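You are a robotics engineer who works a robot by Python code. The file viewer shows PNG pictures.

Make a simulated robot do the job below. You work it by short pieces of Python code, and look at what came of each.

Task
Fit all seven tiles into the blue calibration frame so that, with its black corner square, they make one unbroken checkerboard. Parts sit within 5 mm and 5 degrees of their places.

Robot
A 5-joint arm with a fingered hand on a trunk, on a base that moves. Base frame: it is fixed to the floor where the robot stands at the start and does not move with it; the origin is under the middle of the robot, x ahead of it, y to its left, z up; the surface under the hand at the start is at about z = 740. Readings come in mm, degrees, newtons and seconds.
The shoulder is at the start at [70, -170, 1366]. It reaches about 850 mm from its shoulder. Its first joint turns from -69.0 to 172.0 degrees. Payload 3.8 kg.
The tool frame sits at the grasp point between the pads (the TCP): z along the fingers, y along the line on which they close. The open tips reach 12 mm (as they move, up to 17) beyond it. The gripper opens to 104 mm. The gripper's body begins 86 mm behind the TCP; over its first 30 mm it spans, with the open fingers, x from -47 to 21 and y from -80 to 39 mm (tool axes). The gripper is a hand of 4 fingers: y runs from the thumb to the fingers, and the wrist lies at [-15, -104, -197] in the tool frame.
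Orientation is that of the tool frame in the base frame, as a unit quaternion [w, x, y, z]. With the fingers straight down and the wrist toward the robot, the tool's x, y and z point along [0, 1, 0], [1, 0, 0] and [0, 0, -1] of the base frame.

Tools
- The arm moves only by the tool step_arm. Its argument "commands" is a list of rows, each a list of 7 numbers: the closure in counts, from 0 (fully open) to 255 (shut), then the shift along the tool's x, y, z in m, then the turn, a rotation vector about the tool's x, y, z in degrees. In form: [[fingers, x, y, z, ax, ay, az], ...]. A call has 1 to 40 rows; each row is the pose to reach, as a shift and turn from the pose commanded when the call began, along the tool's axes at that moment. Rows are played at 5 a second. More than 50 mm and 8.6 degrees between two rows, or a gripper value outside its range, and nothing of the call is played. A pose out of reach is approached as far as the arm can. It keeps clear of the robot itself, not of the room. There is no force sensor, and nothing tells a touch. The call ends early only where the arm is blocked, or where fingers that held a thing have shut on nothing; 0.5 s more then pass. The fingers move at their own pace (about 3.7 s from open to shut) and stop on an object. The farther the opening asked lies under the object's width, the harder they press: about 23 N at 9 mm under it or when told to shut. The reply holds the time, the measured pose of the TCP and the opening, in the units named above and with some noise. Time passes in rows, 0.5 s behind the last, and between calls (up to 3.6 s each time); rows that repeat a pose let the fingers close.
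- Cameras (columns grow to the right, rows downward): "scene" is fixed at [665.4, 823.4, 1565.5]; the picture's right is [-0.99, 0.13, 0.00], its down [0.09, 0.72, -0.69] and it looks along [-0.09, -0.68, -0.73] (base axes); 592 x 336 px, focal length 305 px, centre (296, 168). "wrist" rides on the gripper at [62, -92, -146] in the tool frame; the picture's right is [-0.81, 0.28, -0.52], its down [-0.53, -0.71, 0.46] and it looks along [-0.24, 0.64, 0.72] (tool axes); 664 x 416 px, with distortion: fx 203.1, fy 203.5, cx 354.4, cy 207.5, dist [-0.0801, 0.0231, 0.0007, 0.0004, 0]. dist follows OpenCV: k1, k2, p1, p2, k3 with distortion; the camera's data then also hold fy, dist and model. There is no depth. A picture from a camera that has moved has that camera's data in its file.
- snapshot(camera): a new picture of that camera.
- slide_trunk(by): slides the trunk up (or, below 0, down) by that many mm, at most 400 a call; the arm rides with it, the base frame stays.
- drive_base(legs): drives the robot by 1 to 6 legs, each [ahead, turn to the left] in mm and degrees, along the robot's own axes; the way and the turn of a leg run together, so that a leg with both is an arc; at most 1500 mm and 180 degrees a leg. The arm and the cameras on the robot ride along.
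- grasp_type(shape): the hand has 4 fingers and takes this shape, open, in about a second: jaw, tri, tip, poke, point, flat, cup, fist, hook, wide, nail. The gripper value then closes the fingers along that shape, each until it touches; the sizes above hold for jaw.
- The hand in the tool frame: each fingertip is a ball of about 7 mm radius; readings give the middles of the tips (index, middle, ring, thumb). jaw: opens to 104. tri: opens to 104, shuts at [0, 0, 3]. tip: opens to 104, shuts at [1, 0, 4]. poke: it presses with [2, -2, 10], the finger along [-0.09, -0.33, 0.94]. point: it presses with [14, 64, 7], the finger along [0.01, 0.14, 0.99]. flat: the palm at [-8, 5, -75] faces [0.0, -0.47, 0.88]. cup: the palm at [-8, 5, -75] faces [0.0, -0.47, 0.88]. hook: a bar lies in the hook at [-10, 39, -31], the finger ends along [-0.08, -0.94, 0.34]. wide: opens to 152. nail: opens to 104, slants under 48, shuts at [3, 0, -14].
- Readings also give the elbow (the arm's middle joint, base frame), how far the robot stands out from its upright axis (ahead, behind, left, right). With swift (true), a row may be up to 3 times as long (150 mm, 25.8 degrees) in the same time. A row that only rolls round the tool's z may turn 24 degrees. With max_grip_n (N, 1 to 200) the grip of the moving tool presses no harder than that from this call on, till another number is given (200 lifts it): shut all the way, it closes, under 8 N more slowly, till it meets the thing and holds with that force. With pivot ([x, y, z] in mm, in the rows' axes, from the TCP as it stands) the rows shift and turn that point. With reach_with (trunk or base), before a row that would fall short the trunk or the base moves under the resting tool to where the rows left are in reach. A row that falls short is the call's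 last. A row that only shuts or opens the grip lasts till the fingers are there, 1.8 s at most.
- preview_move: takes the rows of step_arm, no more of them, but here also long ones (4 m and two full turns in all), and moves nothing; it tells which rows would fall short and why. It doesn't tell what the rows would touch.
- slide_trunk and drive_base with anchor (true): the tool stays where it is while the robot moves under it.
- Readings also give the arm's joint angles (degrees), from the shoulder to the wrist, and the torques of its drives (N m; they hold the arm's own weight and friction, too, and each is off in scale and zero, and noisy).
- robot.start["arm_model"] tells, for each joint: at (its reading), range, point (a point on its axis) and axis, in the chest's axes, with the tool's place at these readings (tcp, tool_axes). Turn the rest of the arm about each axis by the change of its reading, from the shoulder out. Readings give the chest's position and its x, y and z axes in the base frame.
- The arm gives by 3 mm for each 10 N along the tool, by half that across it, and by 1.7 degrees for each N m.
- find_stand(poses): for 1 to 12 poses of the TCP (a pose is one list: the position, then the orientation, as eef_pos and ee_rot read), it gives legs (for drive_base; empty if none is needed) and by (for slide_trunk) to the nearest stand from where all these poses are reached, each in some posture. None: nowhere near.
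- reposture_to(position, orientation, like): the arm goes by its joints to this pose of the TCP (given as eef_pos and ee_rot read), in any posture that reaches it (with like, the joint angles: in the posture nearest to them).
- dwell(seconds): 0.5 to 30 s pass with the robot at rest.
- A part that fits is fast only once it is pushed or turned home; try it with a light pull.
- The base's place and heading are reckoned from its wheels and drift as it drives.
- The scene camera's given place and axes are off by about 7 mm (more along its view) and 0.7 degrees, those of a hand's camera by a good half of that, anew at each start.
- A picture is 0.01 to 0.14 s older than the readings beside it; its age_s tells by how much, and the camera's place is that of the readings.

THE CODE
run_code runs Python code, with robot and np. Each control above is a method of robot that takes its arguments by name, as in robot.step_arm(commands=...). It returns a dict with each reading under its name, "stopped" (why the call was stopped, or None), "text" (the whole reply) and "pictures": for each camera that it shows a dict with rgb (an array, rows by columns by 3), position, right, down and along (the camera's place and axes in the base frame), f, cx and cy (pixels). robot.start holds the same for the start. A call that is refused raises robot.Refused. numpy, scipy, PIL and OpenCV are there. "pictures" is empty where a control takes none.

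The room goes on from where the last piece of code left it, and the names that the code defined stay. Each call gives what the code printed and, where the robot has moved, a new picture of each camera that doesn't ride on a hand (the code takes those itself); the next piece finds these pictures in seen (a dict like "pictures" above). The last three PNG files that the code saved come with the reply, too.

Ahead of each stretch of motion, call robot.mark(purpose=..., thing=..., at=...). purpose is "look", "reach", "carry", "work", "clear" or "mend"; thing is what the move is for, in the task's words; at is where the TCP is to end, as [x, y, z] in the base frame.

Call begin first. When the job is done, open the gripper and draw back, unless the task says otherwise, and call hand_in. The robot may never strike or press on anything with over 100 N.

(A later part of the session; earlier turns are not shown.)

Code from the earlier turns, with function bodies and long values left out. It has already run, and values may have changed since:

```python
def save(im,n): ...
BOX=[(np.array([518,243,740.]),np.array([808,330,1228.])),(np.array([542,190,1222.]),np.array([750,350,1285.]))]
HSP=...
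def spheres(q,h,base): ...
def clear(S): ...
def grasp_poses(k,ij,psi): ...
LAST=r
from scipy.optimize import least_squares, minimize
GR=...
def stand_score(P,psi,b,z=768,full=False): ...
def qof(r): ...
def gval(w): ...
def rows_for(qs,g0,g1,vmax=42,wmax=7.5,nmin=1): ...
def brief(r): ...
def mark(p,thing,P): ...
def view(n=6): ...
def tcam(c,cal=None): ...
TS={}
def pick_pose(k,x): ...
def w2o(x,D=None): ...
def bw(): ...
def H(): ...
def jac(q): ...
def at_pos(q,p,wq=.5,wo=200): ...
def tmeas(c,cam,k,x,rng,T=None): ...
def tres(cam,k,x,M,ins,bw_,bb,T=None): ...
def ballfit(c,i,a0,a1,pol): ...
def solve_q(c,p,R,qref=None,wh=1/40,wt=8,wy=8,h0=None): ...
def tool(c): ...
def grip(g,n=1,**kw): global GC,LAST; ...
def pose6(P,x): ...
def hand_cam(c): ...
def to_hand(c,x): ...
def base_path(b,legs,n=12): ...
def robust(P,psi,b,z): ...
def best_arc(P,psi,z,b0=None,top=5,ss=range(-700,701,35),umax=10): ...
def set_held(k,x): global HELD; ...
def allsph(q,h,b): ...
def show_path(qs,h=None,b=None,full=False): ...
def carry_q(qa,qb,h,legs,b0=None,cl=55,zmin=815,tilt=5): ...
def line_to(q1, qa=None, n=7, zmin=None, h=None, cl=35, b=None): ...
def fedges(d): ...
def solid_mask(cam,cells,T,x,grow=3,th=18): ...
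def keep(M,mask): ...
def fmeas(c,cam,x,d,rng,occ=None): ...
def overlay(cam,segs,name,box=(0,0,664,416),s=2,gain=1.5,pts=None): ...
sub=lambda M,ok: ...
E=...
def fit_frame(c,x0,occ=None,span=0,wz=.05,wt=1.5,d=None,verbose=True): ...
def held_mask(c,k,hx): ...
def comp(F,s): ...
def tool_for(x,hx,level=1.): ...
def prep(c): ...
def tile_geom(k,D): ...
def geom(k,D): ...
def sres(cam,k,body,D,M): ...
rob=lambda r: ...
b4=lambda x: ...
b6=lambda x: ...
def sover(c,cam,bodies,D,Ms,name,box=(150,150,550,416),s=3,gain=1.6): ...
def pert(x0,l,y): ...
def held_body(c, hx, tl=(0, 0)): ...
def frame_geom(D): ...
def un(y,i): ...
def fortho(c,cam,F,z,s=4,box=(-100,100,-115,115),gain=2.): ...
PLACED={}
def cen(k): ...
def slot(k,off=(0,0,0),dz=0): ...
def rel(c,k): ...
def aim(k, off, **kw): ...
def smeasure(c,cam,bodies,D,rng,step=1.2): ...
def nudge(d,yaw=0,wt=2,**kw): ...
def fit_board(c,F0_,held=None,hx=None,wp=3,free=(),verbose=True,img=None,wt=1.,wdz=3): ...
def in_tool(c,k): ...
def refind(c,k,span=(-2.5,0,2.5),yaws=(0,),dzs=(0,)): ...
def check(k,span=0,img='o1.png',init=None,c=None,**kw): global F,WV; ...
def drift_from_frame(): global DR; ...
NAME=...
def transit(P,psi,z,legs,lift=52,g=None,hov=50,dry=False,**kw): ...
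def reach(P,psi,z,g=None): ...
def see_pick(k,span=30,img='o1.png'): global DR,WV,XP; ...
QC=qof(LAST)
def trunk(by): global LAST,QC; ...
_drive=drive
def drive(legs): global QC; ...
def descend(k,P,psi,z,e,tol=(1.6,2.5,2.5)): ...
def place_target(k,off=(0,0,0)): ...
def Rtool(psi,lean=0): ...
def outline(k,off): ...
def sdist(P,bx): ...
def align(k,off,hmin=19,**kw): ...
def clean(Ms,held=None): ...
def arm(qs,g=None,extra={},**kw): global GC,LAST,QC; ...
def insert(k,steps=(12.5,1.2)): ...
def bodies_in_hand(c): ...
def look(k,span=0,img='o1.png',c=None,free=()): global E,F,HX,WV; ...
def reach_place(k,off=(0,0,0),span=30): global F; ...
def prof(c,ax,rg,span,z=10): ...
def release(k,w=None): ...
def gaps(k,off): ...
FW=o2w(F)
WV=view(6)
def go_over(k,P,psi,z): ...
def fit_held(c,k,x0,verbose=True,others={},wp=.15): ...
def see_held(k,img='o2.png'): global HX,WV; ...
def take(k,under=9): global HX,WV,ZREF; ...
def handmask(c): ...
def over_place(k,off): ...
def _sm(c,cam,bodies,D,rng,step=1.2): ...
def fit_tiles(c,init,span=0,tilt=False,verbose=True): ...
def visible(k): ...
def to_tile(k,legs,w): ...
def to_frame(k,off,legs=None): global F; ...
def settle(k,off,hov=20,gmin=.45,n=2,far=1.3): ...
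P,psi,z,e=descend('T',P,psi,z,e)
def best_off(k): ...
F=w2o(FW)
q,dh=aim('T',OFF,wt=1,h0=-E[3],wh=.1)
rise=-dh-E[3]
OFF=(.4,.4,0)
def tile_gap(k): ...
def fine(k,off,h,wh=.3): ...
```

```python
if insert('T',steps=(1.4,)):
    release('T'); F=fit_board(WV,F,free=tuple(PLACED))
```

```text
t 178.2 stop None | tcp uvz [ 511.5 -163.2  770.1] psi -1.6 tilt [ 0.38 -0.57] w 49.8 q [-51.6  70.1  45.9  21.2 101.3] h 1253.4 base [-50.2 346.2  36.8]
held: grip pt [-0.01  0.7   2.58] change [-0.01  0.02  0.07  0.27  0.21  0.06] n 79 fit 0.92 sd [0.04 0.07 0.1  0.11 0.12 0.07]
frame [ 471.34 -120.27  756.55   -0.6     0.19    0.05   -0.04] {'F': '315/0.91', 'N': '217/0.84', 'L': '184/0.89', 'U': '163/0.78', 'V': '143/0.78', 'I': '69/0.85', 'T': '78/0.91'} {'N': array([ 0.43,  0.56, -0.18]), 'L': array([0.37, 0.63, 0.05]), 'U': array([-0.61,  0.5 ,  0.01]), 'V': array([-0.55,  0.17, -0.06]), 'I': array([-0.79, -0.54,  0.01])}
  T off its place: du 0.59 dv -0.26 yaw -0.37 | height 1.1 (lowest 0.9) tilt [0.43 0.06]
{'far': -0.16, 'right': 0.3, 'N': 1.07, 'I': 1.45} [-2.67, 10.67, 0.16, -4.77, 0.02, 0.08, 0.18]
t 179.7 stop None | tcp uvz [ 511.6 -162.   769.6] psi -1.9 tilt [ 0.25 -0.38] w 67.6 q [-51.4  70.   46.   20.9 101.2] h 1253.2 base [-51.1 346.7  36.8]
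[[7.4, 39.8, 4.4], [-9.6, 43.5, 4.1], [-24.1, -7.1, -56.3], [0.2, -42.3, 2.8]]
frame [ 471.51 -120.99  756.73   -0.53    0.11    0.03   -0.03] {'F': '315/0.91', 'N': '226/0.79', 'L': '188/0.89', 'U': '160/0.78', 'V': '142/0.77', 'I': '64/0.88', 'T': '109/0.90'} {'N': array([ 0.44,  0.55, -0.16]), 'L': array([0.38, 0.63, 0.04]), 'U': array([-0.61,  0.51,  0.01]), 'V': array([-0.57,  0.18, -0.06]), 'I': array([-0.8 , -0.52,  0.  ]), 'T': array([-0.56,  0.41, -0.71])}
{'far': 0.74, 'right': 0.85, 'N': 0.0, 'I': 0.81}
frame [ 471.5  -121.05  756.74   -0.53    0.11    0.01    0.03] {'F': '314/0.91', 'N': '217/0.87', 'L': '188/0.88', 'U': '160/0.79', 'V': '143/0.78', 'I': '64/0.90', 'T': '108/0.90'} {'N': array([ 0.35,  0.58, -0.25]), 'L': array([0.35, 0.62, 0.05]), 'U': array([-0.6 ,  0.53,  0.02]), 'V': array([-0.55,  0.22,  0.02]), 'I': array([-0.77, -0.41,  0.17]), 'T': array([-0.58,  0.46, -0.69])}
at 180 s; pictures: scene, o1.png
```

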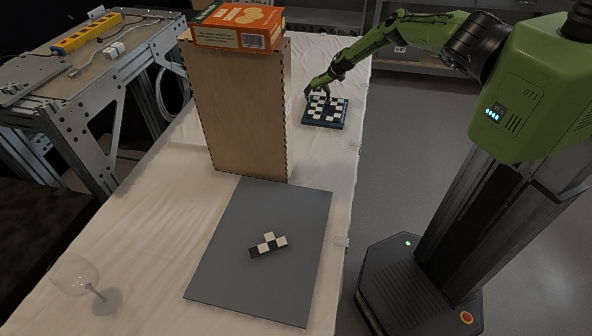

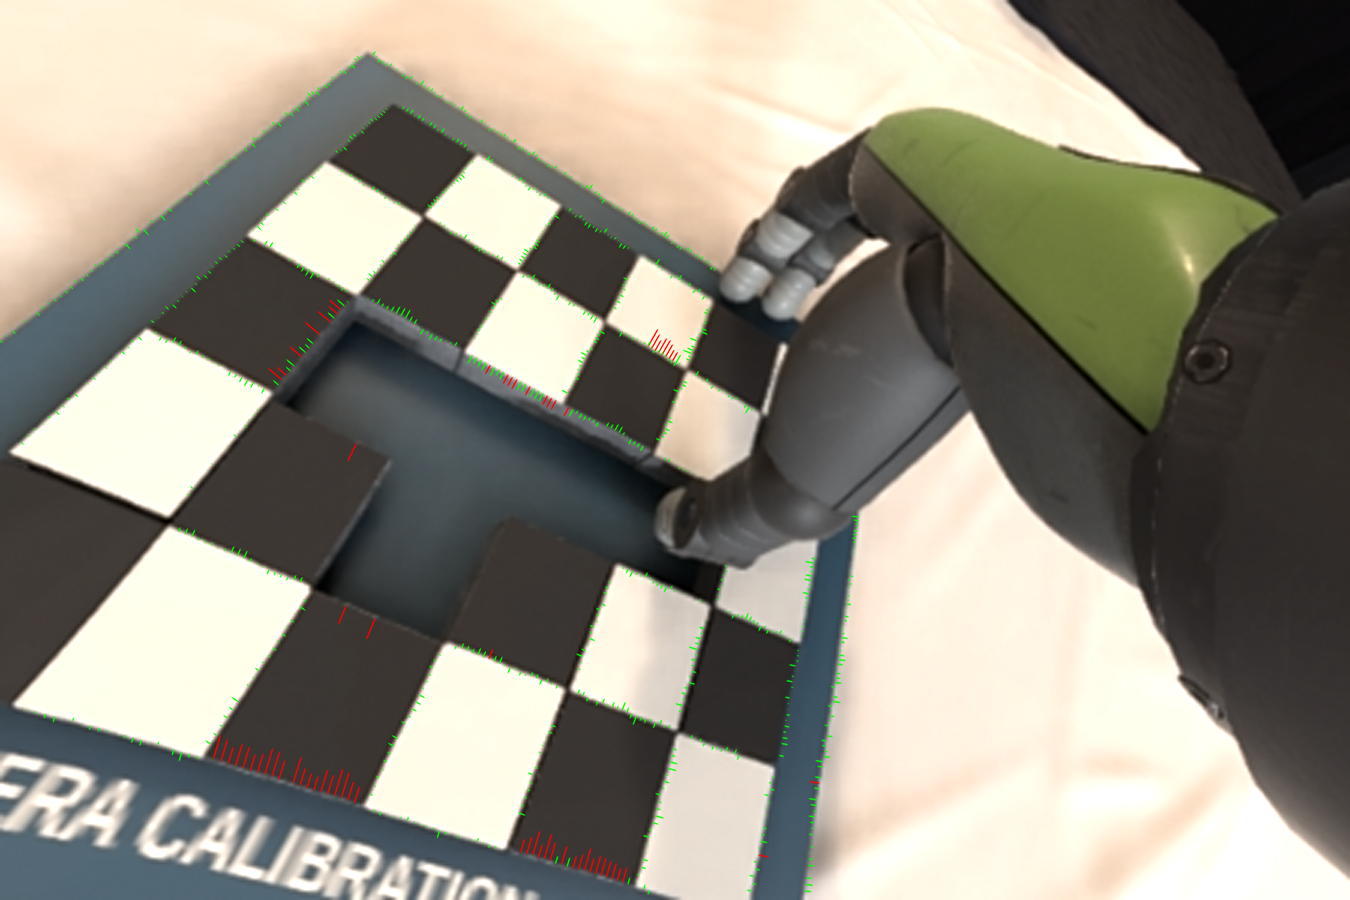

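```python
for k in('N','T'): PLACED[k]=WV['P'][k]
g=in_tool(WV,'T'); print(g); d=g[1]+6.0+1.3+.7
mark('work',NAME['T'],tool(WV)[:3]+[d,0,1])
nudge([d,0,1.5],nmin=3); PLACED['T']=np.array([.6,.4,0]); check('T',span=8); print(in_tool(WV,'T'),gaps('T',PLACED['T']))
drift_from_frame()
print('Y as planned'); P,psi=pick_pose('Y',TS['Y']); o=best_arc(P,psi-.7,767,ss=[0],top=2)
pp,ppsi=grasp_poses('Y',*GR['Y'][:2])[1]
res=[(round(float(robust(pp,ppsi,[u,v,h],778)),2),u,v,h) for u in(15,-15,-45,-75,-105) for v in range(-560,120,40) for h in range(20,100,4) if stand_score(pp,ppsi,[u,v,h],778)>.5]
print(sorted(res)[::-1][:40])
g_=GR['Y']; GR['Y']=((1.5,3),0,2); P2,psi2=pick_pose('Y',TS['Y']); GR['Y']=g_
res=[(round(float(robust(P2,psi2,[u,v,h],767)),2),u,v,h) for u in(15,-15,-45,-75,-105,-150,-200) for v in range(100,700,40) for h in range(20,150,4) if stand_score(P2,psi2,[u,v,h],767)>.5]
print(P2,psi2,sorted(res)[::-1][:40])
```

```text
[ 0.13 -0.46  3.79]
q [-50.34  69.96  45.57  20.43 100.34] dq [ 1.26 -0.14 -0.33 -0.77 -0.96] trunk -0.0 left over mm [-0.    0.01  0.01] deg [-1.17 -0.53 -0.  ]
t 180.8 stop None | tcp uvz [ 517.8 -163.   772.2] psi -1.9 tilt [-0.1   0.35] w 66.6 q [-50.7  70.1  45.8  20.4 100.8] h 1252.6 base [-50.2 346.7  36.8]
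frame [ 471.63 -121.35  755.81   -0.58    0.17    0.01    0.01] {'F': '313/0.90', 'N': '218/0.87', 'L': '183/0.89', 'U': '163/0.78', 'V': '100/0.83', 'I': '74/0.87', 'T': '106/0.89'} {'N': array([ 0.35,  0.57, -0.24]), 'L': array([0.35, 0.63, 0.06]), 'U': array([-0.63,  0.52,  0.02]), 'V': array([-0.63,  0.21, -0.08]), 'I': array([-0.82, -0.52,  0.  ]), 'T': array([0.83, 0.31, 0.12])}
[-0.3  -5.8   4.78] {'far': -0.22, 'right': 0.99, 'N': 1.16, 'I': 1.9}
drift [-12.48   2.88   1.25] base [-70.25 348.44  38.06]
Y as planned
leg 0 40.9 -> [-70. 348.  79.] robust 1.03 score 1.20 [ 11.  31.  55. -89. 122.] 1363 box 168 slope -0.103
leg 0 43.9 -> [-70. 348.  82.] robust 0.60 score 0.97 [ 13.  31.  42. -79. 124.] 1400 box 168 slope -0.133
[(0.52, 15, -400, 72), (0.52, 15, -520, 88), (0.5, 15, -560, 92), (0.44, -15, -400, 72), (0.44, -15, -440, 76), (0.43, -15, -520, 88), (0.42, 15, -360, 68), (0.42, 15, -480, 84), (0.37, -45, -520, 88), (0.34, 15, -560, 96), (0.33, 15, -440, 76), (0.33, -45, -400, 72), (0.32, 15, -440, 80), (0.32, -15, -480, 84), (0.3, -15, -360, 68), (0.3, -45, -440, 76), (0.29, 15, -320, 64), (0.24, -75, -400, 72), (0.14, -15, -560, 92), (-0.13, -75, -440, 76), (-0.17, -15, -480, 80), (-0.22, 15, -480, 80), (-1.0, 15, -520, 84), (-1.0, -45, -480, 80)]
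[509.6  572.12] 125.00227106971545 [(0.84, -150, 420, 64), (0.82, -15, 260, 120), (0.8, 15, 260, 124), (0.8, -150, 460, 60), (0.77, -105, 540, 48), (0.76, -15, 300, 120), (0.76, -75, 220, 112), (0.76, -150, 260, 88), (0.75, 15, 300, 120), (0.75, -150, 500, 56), (0.75, -150, 380, 68), (0.75, -150, 340, 76), (0.74, -45, 260, 116), (0.74, -45, 220, 116), (0.73, -150, 380, 72), (0.72, 15, 340, 120), (0.72, -105, 580, 44), (0.72, -150, 300, 84), (0.7, -75, 180, 112), (0.7, -150, 540, 52), (0.7, -150, 300, 80), (0.69, 15, 300, 124), (0.69, -45, 300, 116), (0.69, -75, 260, 112), (0.68, -45, 620, 36), (0.68, -105, 620, 40), (0.68, -105, 500, 52), (0.68, -150, 340, 72), (0.67, 15, 380, 120), (0.67, -45, 260, 112), (0.67, -150, 420, 68), (0.67, -150, 340, 80), (0.67, -150, 260, 84), (0.66, -15, 340, 120), (0.66, -15, 300, 116), (0.66, -15, 220, 120), (0.66, -105, 260, 108), (0.65, -75, 260, 108), (0.65, -75, 220, 108), (0.65, -105, 260, 104)]
at 181 s; pictures: scene, o1.png
```

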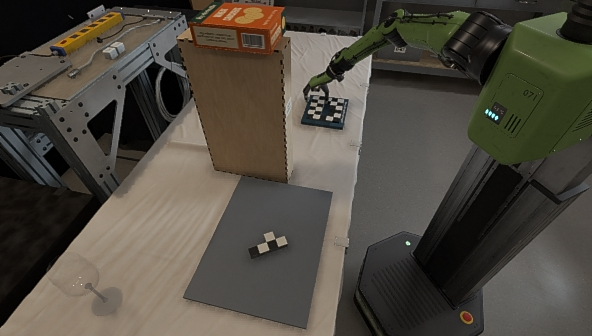

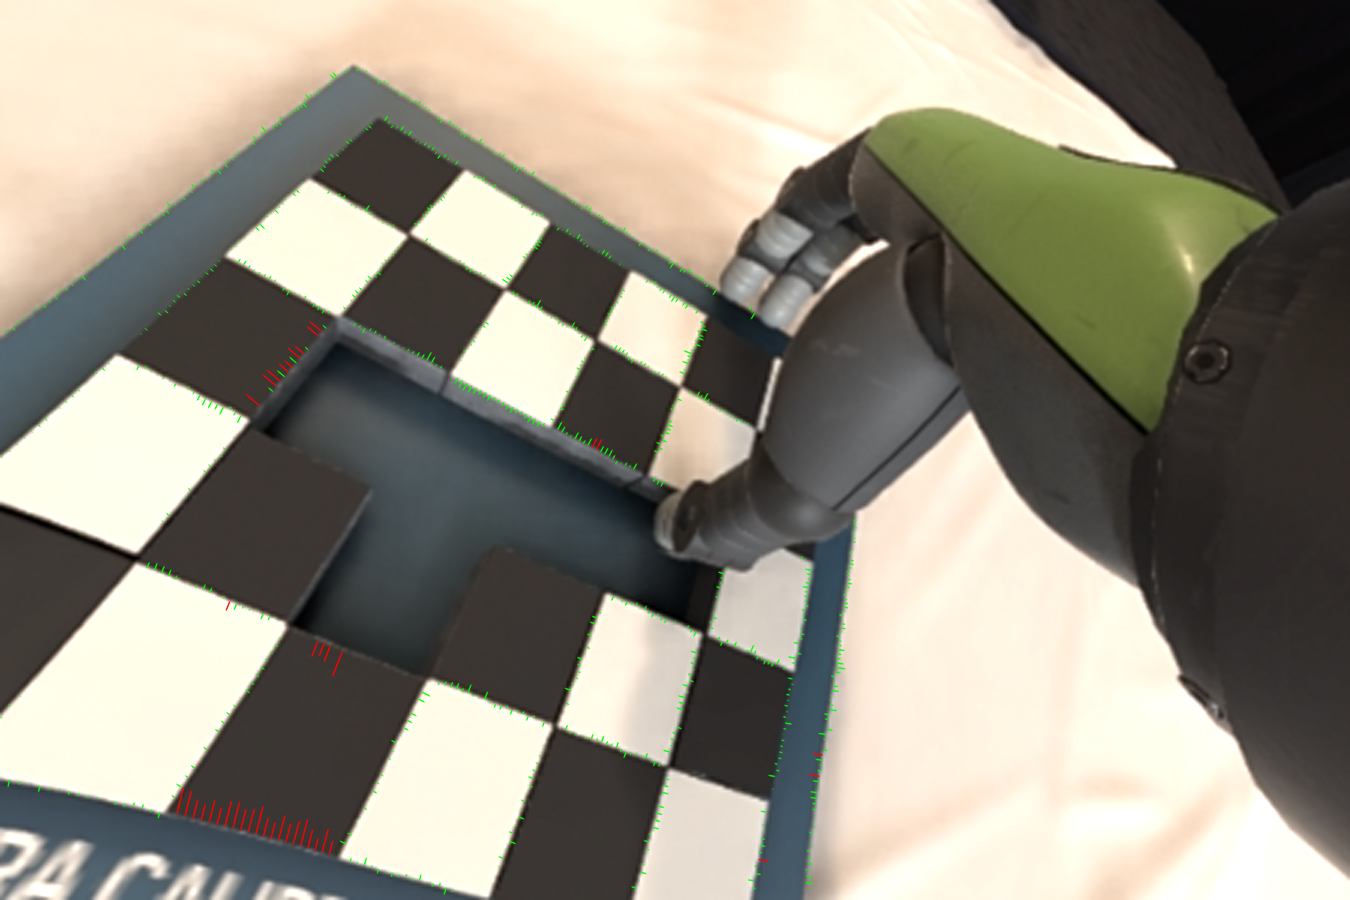

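```python
import inspect
print(GR['Y'],TS['Y'],bw(),H())
```

```text
((1.5, 3), 180, 2) [ 547.44  615.71  763.71 -145.  ] [-70.25 348.44  38.06] 1252.6
at 181 s; pictures: none, as the robot has not moved
```

```python
GR['Y']=((1.5,3),0,2)
P,psi=pick_pose('Y',TS['Y']); print(P,psi)
for b in [(-15,260,120),(-15,300,120),(-45,260,116),(-45,300,116),(-75,220,112),(-75,260,112),(-15,340,120),(-150,420,64),(-150,340,76),(-70,348,112),(-70,348,116)]:
    print(b,stand_score(P,psi,np.array(b,float),767,True),robust(P,psi,np.array(b,float),767))
print(QC)
```

```text
[509.6  572.12] 125.00227106971545
(-15, 260, 120) (np.float64(0.8938322432833855), array([-55.27,  54.3 ,  41.03,  52.68,  50.24]), np.float64(1313.5924753297384), np.float64(61.9777083724389), np.float64(0.35696811538209533)) 0.8179554572863653
(-15, 300, 120) (np.float64(0.8659652657626253), array([-55.61,  50.38,  39.18,  54.73,  46.3 ]), np.float64(1325.7577592713628), np.float64(74.76280149155542), np.float64(0.33162735663749004)) 0.7649002042477042
(-45, 260, 116) (np.float64(0.7941613915861842), array([-56.47,  60.02,  40.61,  55.63,  52.65]), np.float64(1282.4606747541422), np.float64(64.05192810113508), np.float64(0.4305453265343347)) 0.738776341574305
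(-45, 300, 116) (np.float64(0.7506068716833099), array([-56.99,  56.09,  39.18,  57.33,  48.7 ]), np.float64(1295.690985552871), np.float64(75.23888185183591), np.float64(0.3931224835389251)) 0.685202414689042
(-75, 220, 112) (np.float64(0.7894494564774407), array([-56.53,  70.11,  39.45,  58.82,  59.46]), np.float64(1228.4674671039343), np.float64(56.80756822744407), np.float64(0.627287341485106)) 0.761848231010419
(-75, 260, 112) (np.float64(0.732638953738654), array([-57.21,  65.92,  39.12,  59.4 ,  55.22]), np.float64(1247.9732164529146), np.float64(66.46356385621456), np.float64(0.5415008233369886)) 0.6943050162448957
(-15, 340, 120) (np.float64(0.8376306208337052), array([-55.95,  46.69,  36.76,  57.38,  42.6 ]), np.float64(1334.1647942135517), np.float64(87.29872599984833), np.float64(0.3266508217829123)) 0.6566008134300588
(-150, 420, 64) (np.float64(0.9618709074292024), array([-54.15, 113.71,  62.31,  62.79,  62.98]), np.float64(1063.3482769362163), np.float64(57.712254445752144), np.float64(-0.26313758343770094)) 0.8443772970201273
(-150, 340, 76) (np.float64(0.869114635611428), array([-55.42, 105.78,  55.91,  62.25,  65.18]), np.float64(1087.518359326129), np.float64(52.14687813668568), np.float64(-0.46912838232741055)) 0.7528266191770985
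(-70, 348, 112) (np.float64(0.6032765687652623), array([-58.76,  57.23,  37.3 ,  61.97,  46.43]), np.float64(1279.9424427910062), np.float64(89.14261791540463), np.float64(0.420354899649037)) 0.5453560261856575
(-70, 348, 116) (np.float64(0.59943649651129), array([-57.38,  53.32,  29.99,  66.76,  45.91]), np.float64(1280.067407999418), np.float64(93.36490666882202), np.float64(0.4839983039011128)) 0.3965654530456088
[-50.34  69.96  45.57  20.43 100.34]
at 181 s; pictures: none, as the robot has not moved
```

```python
o=best_arc(P,psi-.7,767,top=8,ss=range(-210,211,35))
# place options from those stands
try:
    pp=comp(FW,slot('Y',(0,0,0))); Pp,ppsi=pick_pose('Y',pp); print(Pp,ppsi)
    for x in o[:3]:
        print('from',x[3].round()); best_arc(Pp,ppsi,772,b0=x[3],top=3,ss=range(-140,141,35))
except Exception as ex: print(ex)
```

```text
leg -140 64.9 -> [-114.  223.  103.] robust 0.74 score 0.79 [-56.  82.  40.  62.  64.] 1168 box 55 slope 1.279
leg -105 70.9 -> [-98. 254. 109.] robust 0.70 score 0.74 [-57.  71.  37.  62.  58.] 1217 box 68 slope 0.677
leg -140 67.9 -> [-111.  223.  106.] robust 0.69 score 0.78 [-57.  78.  38.  64.  63.] 1178 box 60 slope 1.122
leg -105 67.9 -> [-101.  254.  106.] robust 0.68 score 0.71 [-57.  74.  41.  60.  59.] 1210 box 62 slope 0.754
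leg -105 64.9 -> [-103.  255.  103.] robust 0.67 score 0.70 [-58.  78.  44.  59.  60.] 1201 box 57 slope 1.004
leg -175 55.9 -> [-139.  195.   94.] robust 0.64 score 0.79 [-54.  98.  40.  68.  74.] 1069 box 47 slope -0.976
leg -70 70.9 -> [-89. 286. 109.] robust 0.64 score 0.68 [-58.  67.  39.  60.  54.] 1242 box 71 slope 0.567
leg -35 73.9 -> [-79. 317. 112.] robust 0.63 score 0.68 [-58.  60.  36.  62.  50.] 1266 box 83 slope 0.472
[447.53 -94.31] 0.6735913195954595
from [-114.  223.  103.]
leg 0 -63.0 -> [-114.  223.   40.] robust 1.20 score 1.20 [-49.  65.  79. -14.  96.] 1315 box 283 slope 0.158
leg 35 -63.0 -> [-104.  255.   40.] robust 1.20 score 1.20 [-46.  61.  72.  -8.  91.] 1333 box 283 slope 0.143
leg 70 -63.0 -> [-93. 286.  40.] robust 1.20 score 1.20 [-45.  58.  64.  -1.  88.] 1345 box 283 slope 0.145
from [-98. 254. 109.]
leg 0 -69.0 -> [-98. 254.  40.] robust 1.20 score 1.20 [-45.  59.  71.  -8.  89.] 1341 box 283 slope 0.121
leg -35 -69.0 -> [-107.  222.   40.] robust 1.20 score 1.20 [-47.  62.  79. -14.  93.] 1324 box 283 slope 0.127
leg 35 -69.0 -> [-89. 286.  40.] robust 1.20 score 1.20 [-44.  57.  64.  -1.  87.] 1350 box 283 slope 0.136
from [-111.  223.  106.]
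leg 0 -66.0 -> [-111.  223.   40.] robust 1.20 score 1.20 [-48.  64.  79. -14.  95.] 1319 box 283 slope 0.141
leg 35 -66.0 -> [-101.  255.   40.] robust 1.20 score 1.20 [-46.  60.  71.  -8.  90.] 1337 box 283 slope 0.131
leg 70 -66.0 -> [-92. 286.  40.] robust 1.20 score 1.20 [-45.  57.  64.  -1.  88.] 1347 box 283 slope 0.135
at 181 s; pictures: none, as the robot has not moved
```

```python
mark('clear',NAME['T'],tool(WV)[:3]+[-2.5,0,54])
nudge([-2.5,0,2])
legs=[(-70,70.9)]
transit(P,psi-.7,767,legs,lift=52,hov=40,dry=True)
check(None)
print(LAST['grip_width'],tool(WV))
```

```text
q [-51.48  70.57  45.76  21.12 101.6 ] dq [-1.15  0.61  0.19  0.69  1.25] trunk 0.0 left over mm [ 0.   -0.01 -0.01] deg [0.86 0.38 0.  ]
t 181.5 stop None | tcp uvz [ 516.9 -162.9  773.9] psi -1.9 tilt [ 0.38 -0.16] w 64.3 q [-51.4  70.6  45.8  21.1 101.7] h 1252.6 base [-50.3 346.8  36.8]
stand [-89. 286. 109.] (np.float64(0.6773712946086619), array([-57.87,  67.18,  39.45,  60.49,  54.51]), np.float64(1241.5687959128572), np.float64(71.31345837631909), np.float64(0.5670854148652421))
carry [-53.  67. 114. -20.  71.] [ 286. -372.  815.] psi -1.0
rows 12 box clear 28 lowest 804 tilt 5
frame [ 470.37 -121.6   756.02   -0.61    0.12    0.02    0.07] {'F': '316/0.90', 'N': '218/0.85', 'L': '185/0.86', 'U': '158/0.79', 'V': '110/0.84', 'I': '70/0.81', 'T': '101/0.44'} {'N': array([ 0.3 ,  0.56, -0.26]), 'L': array([0.3 , 0.61, 0.06]), 'U': array([-0.67,  0.5 ,  0.  ]), 'V': array([-0.66,  0.2 , -0.09]), 'I': array([-0.85, -0.52, -0.02]), 'T': array([1.06, 0.21, 0.13])}
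64.3 [ 517.46 -164.12  773.26   -1.8     0.23   -0.18]
at 181 s; pictures: scene, o1.png
```

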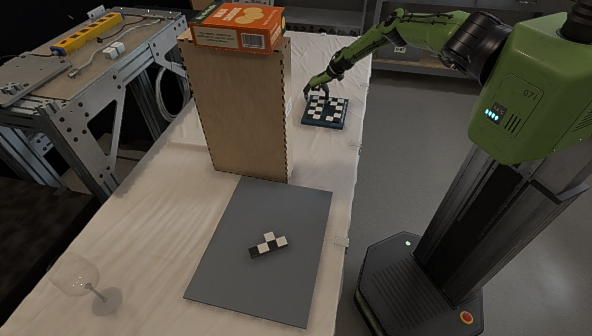

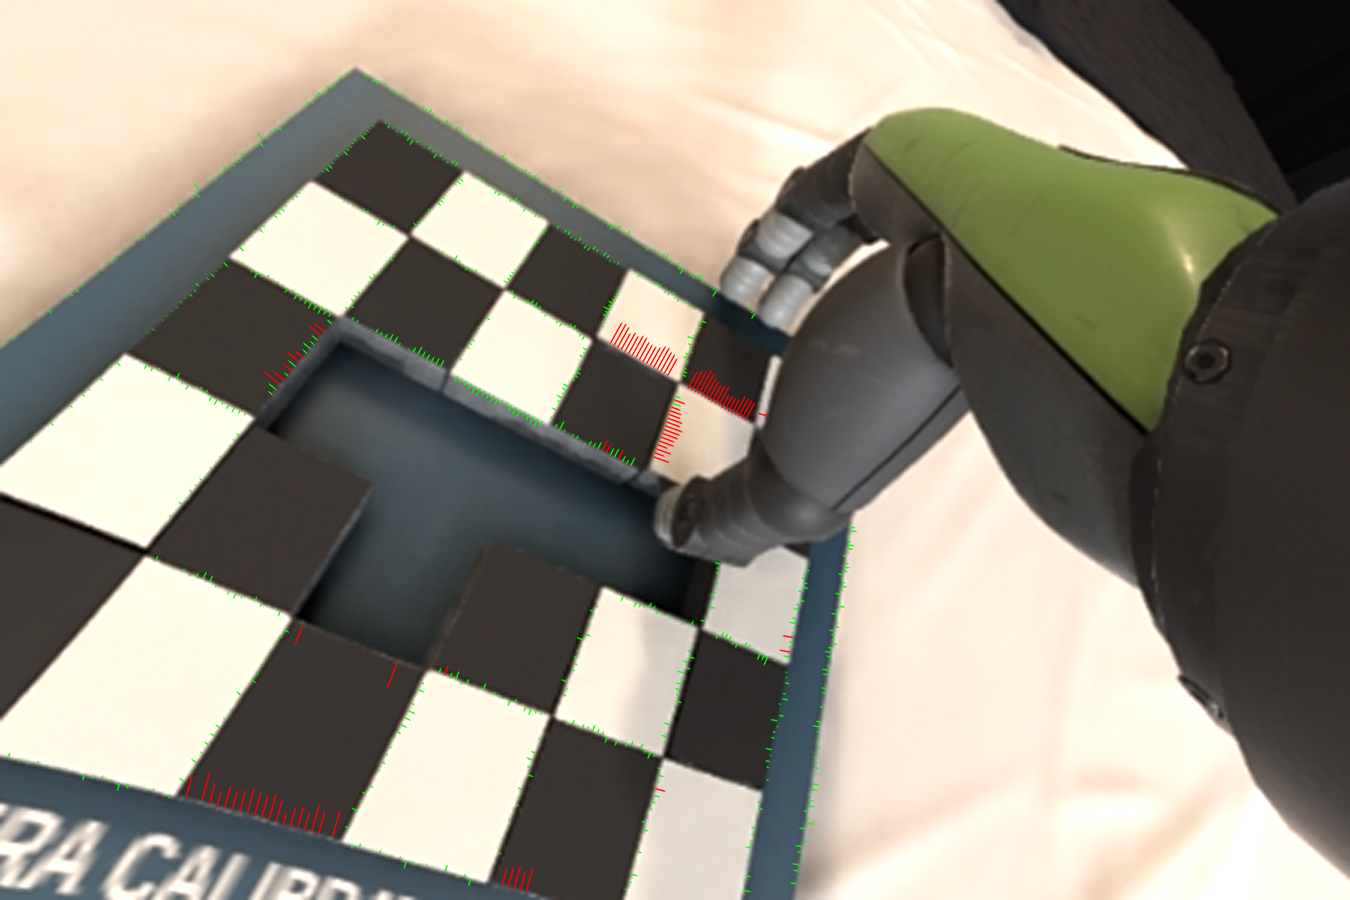

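```python
trunk(52)
WV=view(8); prep(WV); F=fit_board(WV,F,verbose=False); refind(WV,'T'); F=fit_board(WV,F,free=tuple(PLACED),img='o1.png')
save(fortho(WV,WV['Fcam'],F,10),'o2.png')
```

```text
t 182.7 stop None | tcp uvz [ 516.1 -163.2  825.1] psi -1.7 tilt [ 0.51 -0.35] w 64.7 q [-51.7  70.7  45.7  21.4 101.9] h 1304.2 base [-50.3 347.9  36.8]
frame [ 470.8  -120.67  756.33   -0.59    0.09   -0.05    0.04] {'F': '474/0.90', 'N': '211/0.88', 'L': '156/0.88', 'U': '157/0.81', 'V': '145/0.80', 'I': '80/0.87', 'T': '167/0.89'} {'N': array([ 0.31,  0.55, -0.24]), 'L': array([0.29, 0.61, 0.02]), 'U': array([-0.69,  0.55, -0.02]), 'V': array([-0.7 ,  0.24, -0.09]), 'I': array([-0.92, -0.47, -0.11]), 'T': array([ 0.28,  0.37, -0.09])}
at 183 s; pictures: scene, o1.png, o2.png
```

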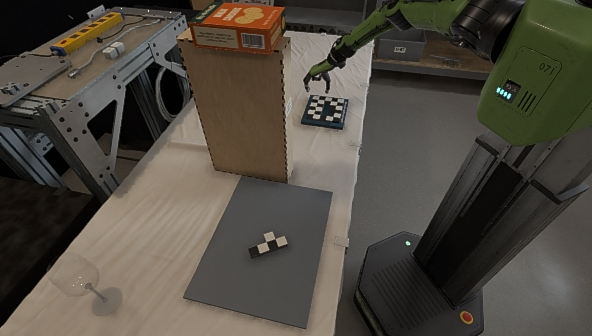

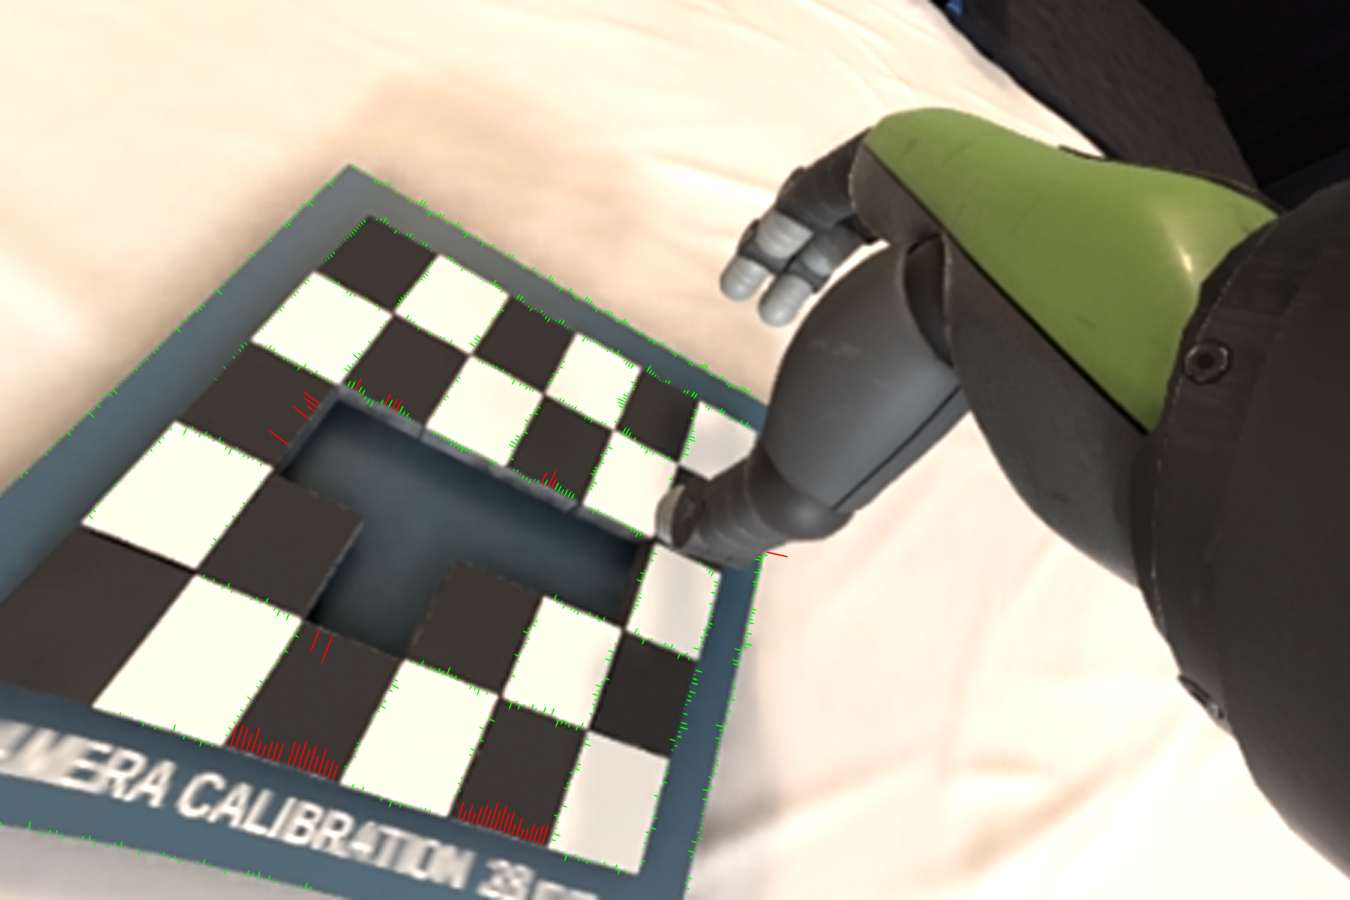

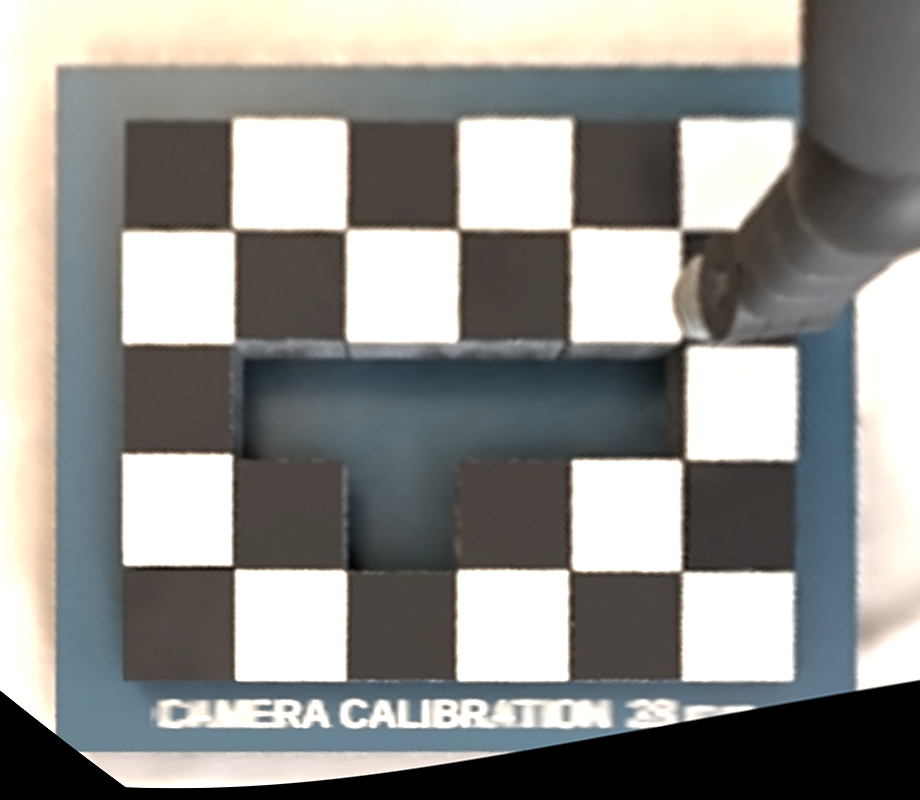

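```python
for k in list(PLACED): PLACED[k]=WV['P'][k]
print(best_off('Y'))
drift_from_frame()
k='Y'; P,psi=pick_pose(k,TS[k])
mark('reach',NAME[k],[*w2o([*P,0])[:2],767])
transit(P,psi-.7,767,legs,lift=0,hov=40,g=gval(70))
print('visible',visible(k))
```

```text
(np.float64(-0.3), np.float64(0.54), 0)
drift [-11.65   2.15   1.26] base [-69.6  348.83  38.08]
stand [-88. 286. 109.] (np.float64(0.6759892938061215), array([-57.89,  67.09,  39.65,  60.29,  54.43]), np.float64(1242.5774292306169), np.float64(71.07232608290451), np.float64(0.5662842541085722))
carry [-52.  67. 114. -21.  71.] [ 286. -370.  815.] psi -1.0
rows 12 box clear 27 lowest 804 tilt 5
t 184.4 stop None | tcp uvz [538.6  45.1 814.7] psi 19.2 tilt [-0.09 -1.05] w 66.6 q [-53.3  79.1  80.6  -1.   93.2] h 1304.9 base [-51.  346.3  36.8]
t 190.5 stop stopped in leg 1: the robot was blocked (the scanner: something stands in an arm's way); the commanded pose is now the measured one | tcp uvz [585.4 198.9 813.7] psi 33.9 tilt [ 0.38 -0.45] w 66.6 q [-52.6  78.1  80.   -0.5  92.7] h 1305.2 base [-61.9 336.2  52. ]
clock: 190.5
eef_pos: [617.9, -20.9, 813.7]
ee_rot: [-0.005, 0.621, 0.784, -0.001]
grip_width: 66.6
shape: tri
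fingertips: [[8.9, 41.1, 4.1], [-8.8, 42.0, 4.4], [-24.1, -7.1, -56.3], [0.4, -41.8, 2.4]]
joint angles: [-52.6, 78.1, 0.0, 80.0, 0.0, -0.5, 92.7]
joint torques: [1.25, 10.04, -0.05, -1.47, -0.06, 0.38, 0.17]
elbow: [350.6, -71.6, 1235.9]
trunk travel left (down, up): [-758.0, 182.0]
robot x, y, heading: [64.0, 338.3, 31.2]
stands out: [356.0, 272.0, 309.0, 649.0]
chest position: [60.9, 336.4, 1305.2]
chest axes: [[0.8548, 0.519, 0.0003], [-0.519, 0.8548, 0.0004], [0.0, -0.0005, 1.0]]
stopped in leg 1: the robot was blocked (the scanner: something stands in an arm's way); the commanded pose is now the measured one
Traceback (most recent call last):
  File "code100", line 6, in <module>
    transit(P,psi-.7,767,legs,lift=0,hov=40,g=gval(70))
    ~~~~~~~^^^^^^^^^^^^^^^^^^^^^^^^^^^^^^^^^^^^^^^^^^^^
  File "code52", line 10, in transit
    arm(qs,g); drive(legs)
               ~~~~~^^^^^^
  File "code53", line 11, in drive
    r=_drive(legs); QC=qof(r); return r
  File "code13", line 20, in drive
    if LAST['stopped']: print(LAST['text']); raise RuntimeError('stopped')
                                             ^^^^^^^^^^^^^^^^^^^^^^^^^^^^^
RuntimeError: stopped
at 191 s; pictures: scene
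```

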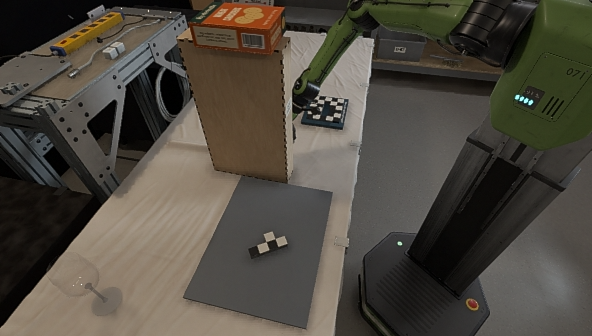

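```python
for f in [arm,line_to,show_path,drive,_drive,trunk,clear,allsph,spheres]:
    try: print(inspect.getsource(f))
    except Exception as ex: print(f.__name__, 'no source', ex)
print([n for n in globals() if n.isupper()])
from PIL import Image
s0=robot.start['pictures']['scene']['rgb'].astype(float)
s1=np.mean([robot.snapshot(camera='scene')['pictures']['scene']['rgb'] for i in range(6)],0)
crop=lambda a:a[0:200,160:370]
im=np.concatenate([crop(s0),crop(s1),np.clip(128+2*(crop(s1)-crop(s0)),0,255)],1).astype(np.uint8)
Image.fromarray(im).resize((im.shape[1]*3,im.shape[0]*3),Image.LANCZOS).save('o1.png')
w=robot.snapshot(camera='wrist')['pictures']['wrist']['rgb']; Image.fromarray(w).resize((1328,832),Image.LANCZOS).save('o2.png')
print(bw(),clear(allsph(qof(LAST),H(),bw())))
```

```text
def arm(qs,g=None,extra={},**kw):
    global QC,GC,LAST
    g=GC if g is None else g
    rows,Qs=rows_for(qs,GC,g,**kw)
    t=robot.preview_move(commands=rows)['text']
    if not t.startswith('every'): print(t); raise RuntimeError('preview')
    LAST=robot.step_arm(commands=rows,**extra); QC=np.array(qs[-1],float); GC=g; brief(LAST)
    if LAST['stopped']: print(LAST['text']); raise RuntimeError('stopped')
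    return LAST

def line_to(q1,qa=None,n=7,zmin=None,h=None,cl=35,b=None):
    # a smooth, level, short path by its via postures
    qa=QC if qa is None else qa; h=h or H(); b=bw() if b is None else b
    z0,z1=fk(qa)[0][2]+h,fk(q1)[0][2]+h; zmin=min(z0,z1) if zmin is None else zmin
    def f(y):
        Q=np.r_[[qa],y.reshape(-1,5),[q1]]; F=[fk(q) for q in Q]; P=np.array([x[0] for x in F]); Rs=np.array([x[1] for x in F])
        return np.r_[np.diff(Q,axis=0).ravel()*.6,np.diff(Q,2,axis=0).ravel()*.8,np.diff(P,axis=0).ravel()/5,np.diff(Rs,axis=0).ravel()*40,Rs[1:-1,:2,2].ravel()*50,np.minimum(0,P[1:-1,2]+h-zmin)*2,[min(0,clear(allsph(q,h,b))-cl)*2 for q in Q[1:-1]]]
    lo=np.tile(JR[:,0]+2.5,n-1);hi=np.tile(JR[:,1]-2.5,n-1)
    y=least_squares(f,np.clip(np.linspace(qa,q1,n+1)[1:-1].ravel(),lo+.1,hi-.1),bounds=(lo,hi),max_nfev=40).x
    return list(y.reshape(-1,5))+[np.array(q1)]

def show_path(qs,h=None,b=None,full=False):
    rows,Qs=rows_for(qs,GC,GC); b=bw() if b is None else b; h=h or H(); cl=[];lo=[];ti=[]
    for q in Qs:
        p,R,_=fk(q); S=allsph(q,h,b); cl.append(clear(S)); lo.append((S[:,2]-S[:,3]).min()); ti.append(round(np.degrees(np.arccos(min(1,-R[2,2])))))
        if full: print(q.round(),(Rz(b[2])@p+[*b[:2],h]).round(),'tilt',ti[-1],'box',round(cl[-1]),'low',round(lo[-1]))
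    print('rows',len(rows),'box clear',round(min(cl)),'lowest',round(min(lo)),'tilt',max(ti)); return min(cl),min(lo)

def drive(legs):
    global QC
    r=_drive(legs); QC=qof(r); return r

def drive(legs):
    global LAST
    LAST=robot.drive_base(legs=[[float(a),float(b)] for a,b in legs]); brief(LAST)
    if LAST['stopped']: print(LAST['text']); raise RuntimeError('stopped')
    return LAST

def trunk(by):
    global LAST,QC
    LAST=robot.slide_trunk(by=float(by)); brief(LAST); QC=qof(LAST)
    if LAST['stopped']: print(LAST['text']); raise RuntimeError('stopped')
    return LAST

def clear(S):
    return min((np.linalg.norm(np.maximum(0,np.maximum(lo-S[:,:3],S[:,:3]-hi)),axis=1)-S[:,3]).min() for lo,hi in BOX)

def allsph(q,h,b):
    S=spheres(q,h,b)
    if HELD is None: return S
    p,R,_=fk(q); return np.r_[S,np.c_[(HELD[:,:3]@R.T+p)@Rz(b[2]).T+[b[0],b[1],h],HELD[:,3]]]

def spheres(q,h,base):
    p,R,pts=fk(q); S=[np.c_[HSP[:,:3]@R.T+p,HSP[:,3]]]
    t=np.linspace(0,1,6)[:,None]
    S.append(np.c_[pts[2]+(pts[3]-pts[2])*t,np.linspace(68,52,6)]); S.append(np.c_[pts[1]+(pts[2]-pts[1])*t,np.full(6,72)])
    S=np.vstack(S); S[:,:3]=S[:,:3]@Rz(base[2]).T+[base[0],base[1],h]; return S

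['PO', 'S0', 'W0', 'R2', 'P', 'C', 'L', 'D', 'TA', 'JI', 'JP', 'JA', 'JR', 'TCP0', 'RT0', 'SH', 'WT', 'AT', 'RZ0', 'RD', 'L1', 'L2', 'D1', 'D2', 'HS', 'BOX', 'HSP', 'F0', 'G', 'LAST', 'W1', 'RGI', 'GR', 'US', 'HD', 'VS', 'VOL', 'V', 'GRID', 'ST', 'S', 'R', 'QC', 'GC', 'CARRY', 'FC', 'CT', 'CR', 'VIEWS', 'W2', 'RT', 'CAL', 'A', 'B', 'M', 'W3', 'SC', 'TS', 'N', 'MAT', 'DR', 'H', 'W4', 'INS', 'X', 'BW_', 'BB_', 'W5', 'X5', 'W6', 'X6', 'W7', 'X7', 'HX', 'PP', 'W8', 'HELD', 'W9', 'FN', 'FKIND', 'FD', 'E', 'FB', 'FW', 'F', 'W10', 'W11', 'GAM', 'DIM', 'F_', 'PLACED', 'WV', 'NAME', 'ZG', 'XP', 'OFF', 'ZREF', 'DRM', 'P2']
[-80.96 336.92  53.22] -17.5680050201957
at 191 s; pictures: o1.png, o2.png
```

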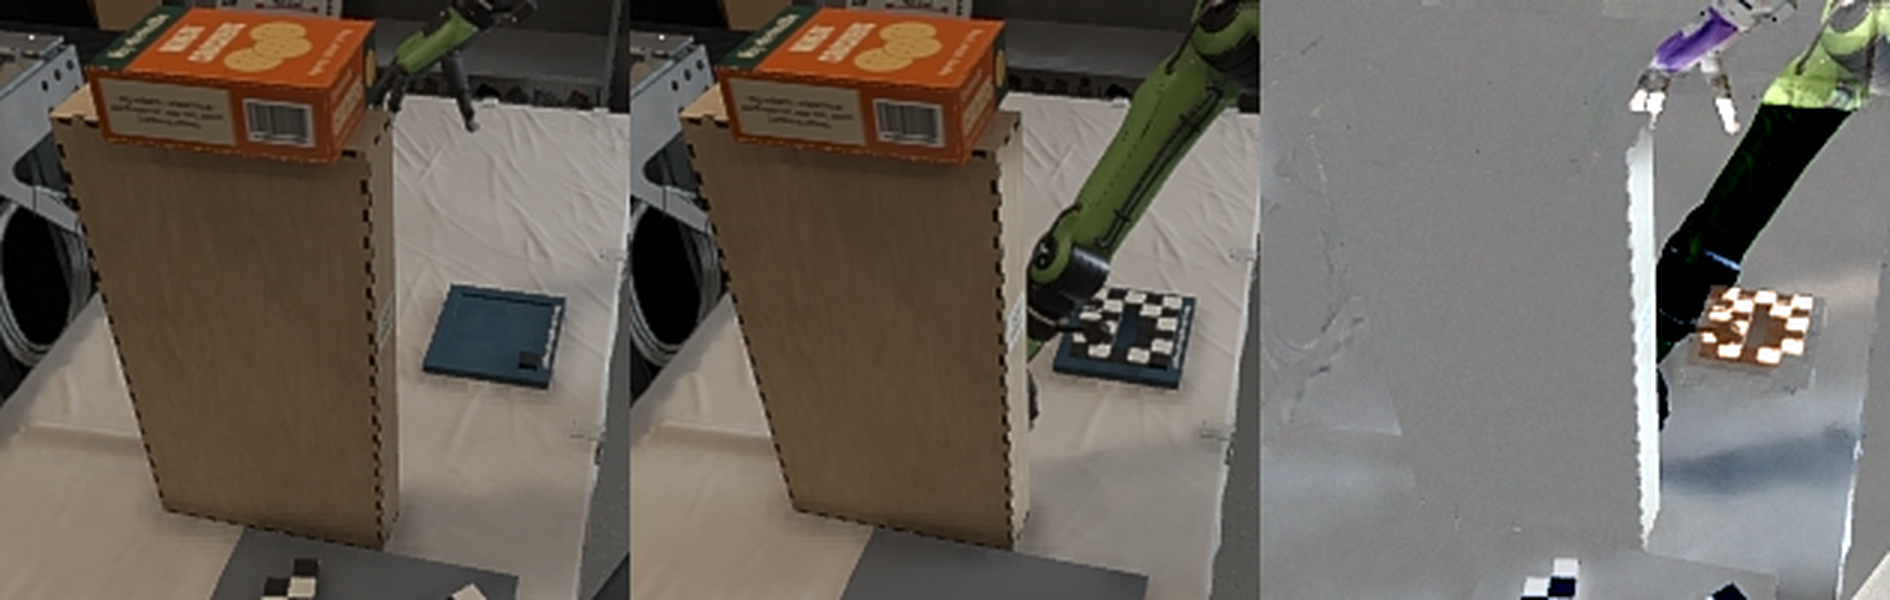

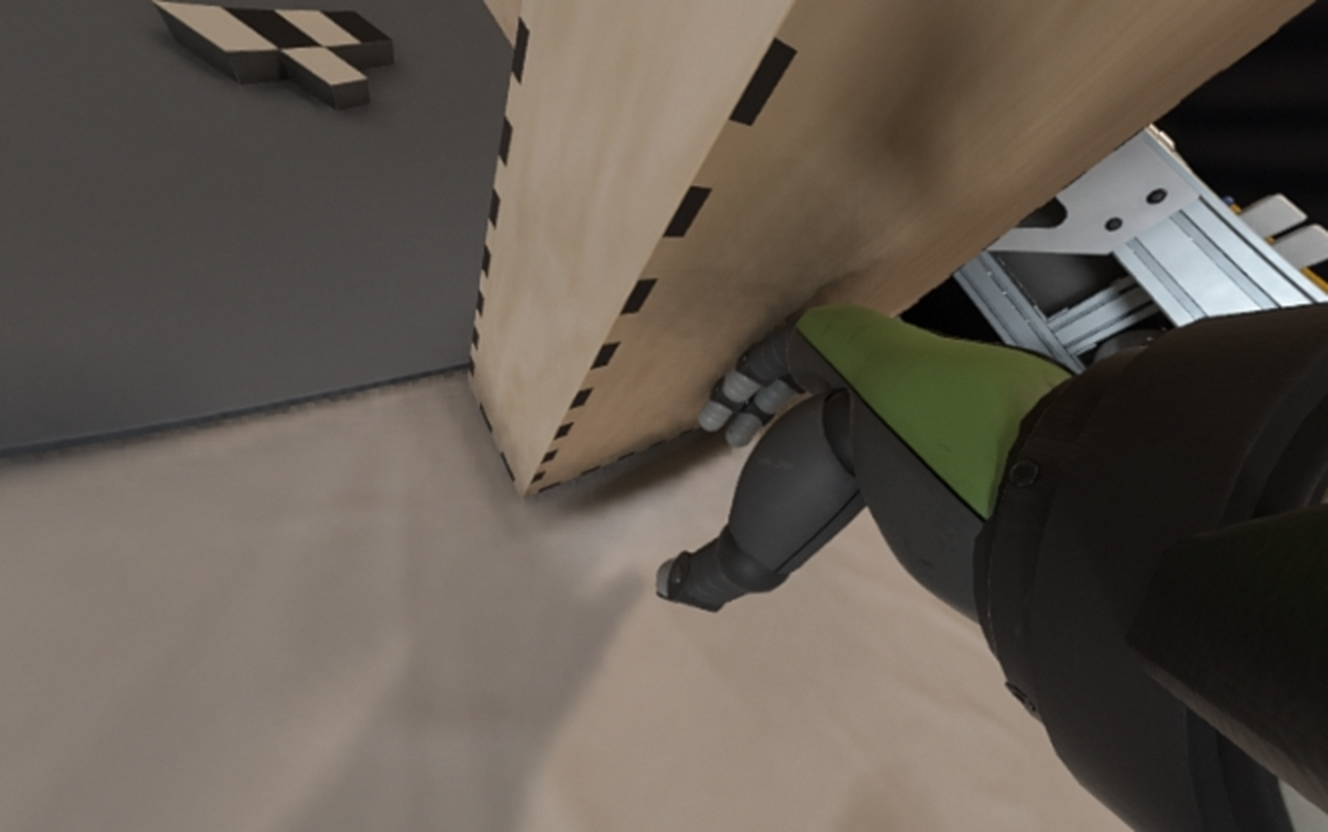

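```python
QC=qof(LAST)
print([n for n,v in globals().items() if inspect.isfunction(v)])
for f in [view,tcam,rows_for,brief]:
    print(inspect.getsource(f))
print(HSP,BOX)
```

```text
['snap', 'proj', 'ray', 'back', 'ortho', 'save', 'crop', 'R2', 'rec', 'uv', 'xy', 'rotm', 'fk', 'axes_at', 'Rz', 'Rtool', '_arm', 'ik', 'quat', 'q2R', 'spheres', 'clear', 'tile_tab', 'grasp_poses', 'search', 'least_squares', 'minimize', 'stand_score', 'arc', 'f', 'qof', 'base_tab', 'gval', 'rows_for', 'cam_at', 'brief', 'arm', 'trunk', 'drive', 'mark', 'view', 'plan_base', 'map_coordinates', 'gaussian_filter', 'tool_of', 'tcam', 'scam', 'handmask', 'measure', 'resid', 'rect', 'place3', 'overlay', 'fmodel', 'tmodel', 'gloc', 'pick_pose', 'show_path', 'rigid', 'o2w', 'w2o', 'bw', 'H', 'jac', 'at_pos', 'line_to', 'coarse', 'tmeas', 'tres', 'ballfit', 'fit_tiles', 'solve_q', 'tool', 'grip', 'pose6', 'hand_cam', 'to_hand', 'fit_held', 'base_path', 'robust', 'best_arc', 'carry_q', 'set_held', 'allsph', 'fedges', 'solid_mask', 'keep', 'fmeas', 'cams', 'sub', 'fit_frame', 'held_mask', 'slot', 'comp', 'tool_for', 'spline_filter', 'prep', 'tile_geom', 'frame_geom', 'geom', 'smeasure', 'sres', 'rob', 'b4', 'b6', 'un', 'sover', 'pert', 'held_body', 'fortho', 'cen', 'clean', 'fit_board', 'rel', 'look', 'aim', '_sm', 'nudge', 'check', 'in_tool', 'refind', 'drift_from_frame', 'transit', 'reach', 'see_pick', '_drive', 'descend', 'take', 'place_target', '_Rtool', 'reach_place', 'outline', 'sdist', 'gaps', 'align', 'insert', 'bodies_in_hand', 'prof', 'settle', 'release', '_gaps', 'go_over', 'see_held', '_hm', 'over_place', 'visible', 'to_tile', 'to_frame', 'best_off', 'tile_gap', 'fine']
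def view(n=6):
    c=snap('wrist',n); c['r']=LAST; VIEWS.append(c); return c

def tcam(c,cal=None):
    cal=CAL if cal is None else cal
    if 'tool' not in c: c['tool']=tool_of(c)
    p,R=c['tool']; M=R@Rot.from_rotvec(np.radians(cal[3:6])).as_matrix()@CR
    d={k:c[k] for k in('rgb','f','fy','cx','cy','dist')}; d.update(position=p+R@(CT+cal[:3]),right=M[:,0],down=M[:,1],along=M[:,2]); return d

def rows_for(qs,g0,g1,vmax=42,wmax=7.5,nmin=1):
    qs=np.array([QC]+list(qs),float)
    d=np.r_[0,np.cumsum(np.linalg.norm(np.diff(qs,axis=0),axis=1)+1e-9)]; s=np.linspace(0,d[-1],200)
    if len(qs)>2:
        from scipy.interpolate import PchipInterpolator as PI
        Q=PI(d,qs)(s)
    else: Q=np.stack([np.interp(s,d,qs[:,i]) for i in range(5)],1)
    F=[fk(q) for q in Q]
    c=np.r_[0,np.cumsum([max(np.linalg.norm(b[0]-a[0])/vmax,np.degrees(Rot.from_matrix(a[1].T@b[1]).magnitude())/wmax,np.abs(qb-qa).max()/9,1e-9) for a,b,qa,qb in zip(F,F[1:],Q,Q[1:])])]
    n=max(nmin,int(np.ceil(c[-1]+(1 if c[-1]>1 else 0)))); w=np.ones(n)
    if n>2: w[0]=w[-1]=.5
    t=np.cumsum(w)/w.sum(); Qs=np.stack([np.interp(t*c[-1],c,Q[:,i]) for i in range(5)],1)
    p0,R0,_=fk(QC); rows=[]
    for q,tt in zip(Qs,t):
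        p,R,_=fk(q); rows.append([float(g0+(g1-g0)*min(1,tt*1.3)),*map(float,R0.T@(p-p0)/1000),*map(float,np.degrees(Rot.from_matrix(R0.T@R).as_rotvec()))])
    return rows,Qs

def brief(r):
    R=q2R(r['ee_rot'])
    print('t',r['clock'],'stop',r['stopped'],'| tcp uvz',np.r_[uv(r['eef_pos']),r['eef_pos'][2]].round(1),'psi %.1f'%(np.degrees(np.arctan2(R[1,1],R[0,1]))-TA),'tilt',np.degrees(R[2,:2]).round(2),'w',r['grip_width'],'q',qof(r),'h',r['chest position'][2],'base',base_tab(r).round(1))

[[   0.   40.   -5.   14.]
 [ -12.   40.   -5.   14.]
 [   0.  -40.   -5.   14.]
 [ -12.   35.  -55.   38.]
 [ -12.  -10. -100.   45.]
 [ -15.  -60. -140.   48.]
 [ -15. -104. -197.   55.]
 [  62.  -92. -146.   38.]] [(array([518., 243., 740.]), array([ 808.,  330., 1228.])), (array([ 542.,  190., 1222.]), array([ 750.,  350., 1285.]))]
at 191 s; pictures: none, as the robot has not moved
```

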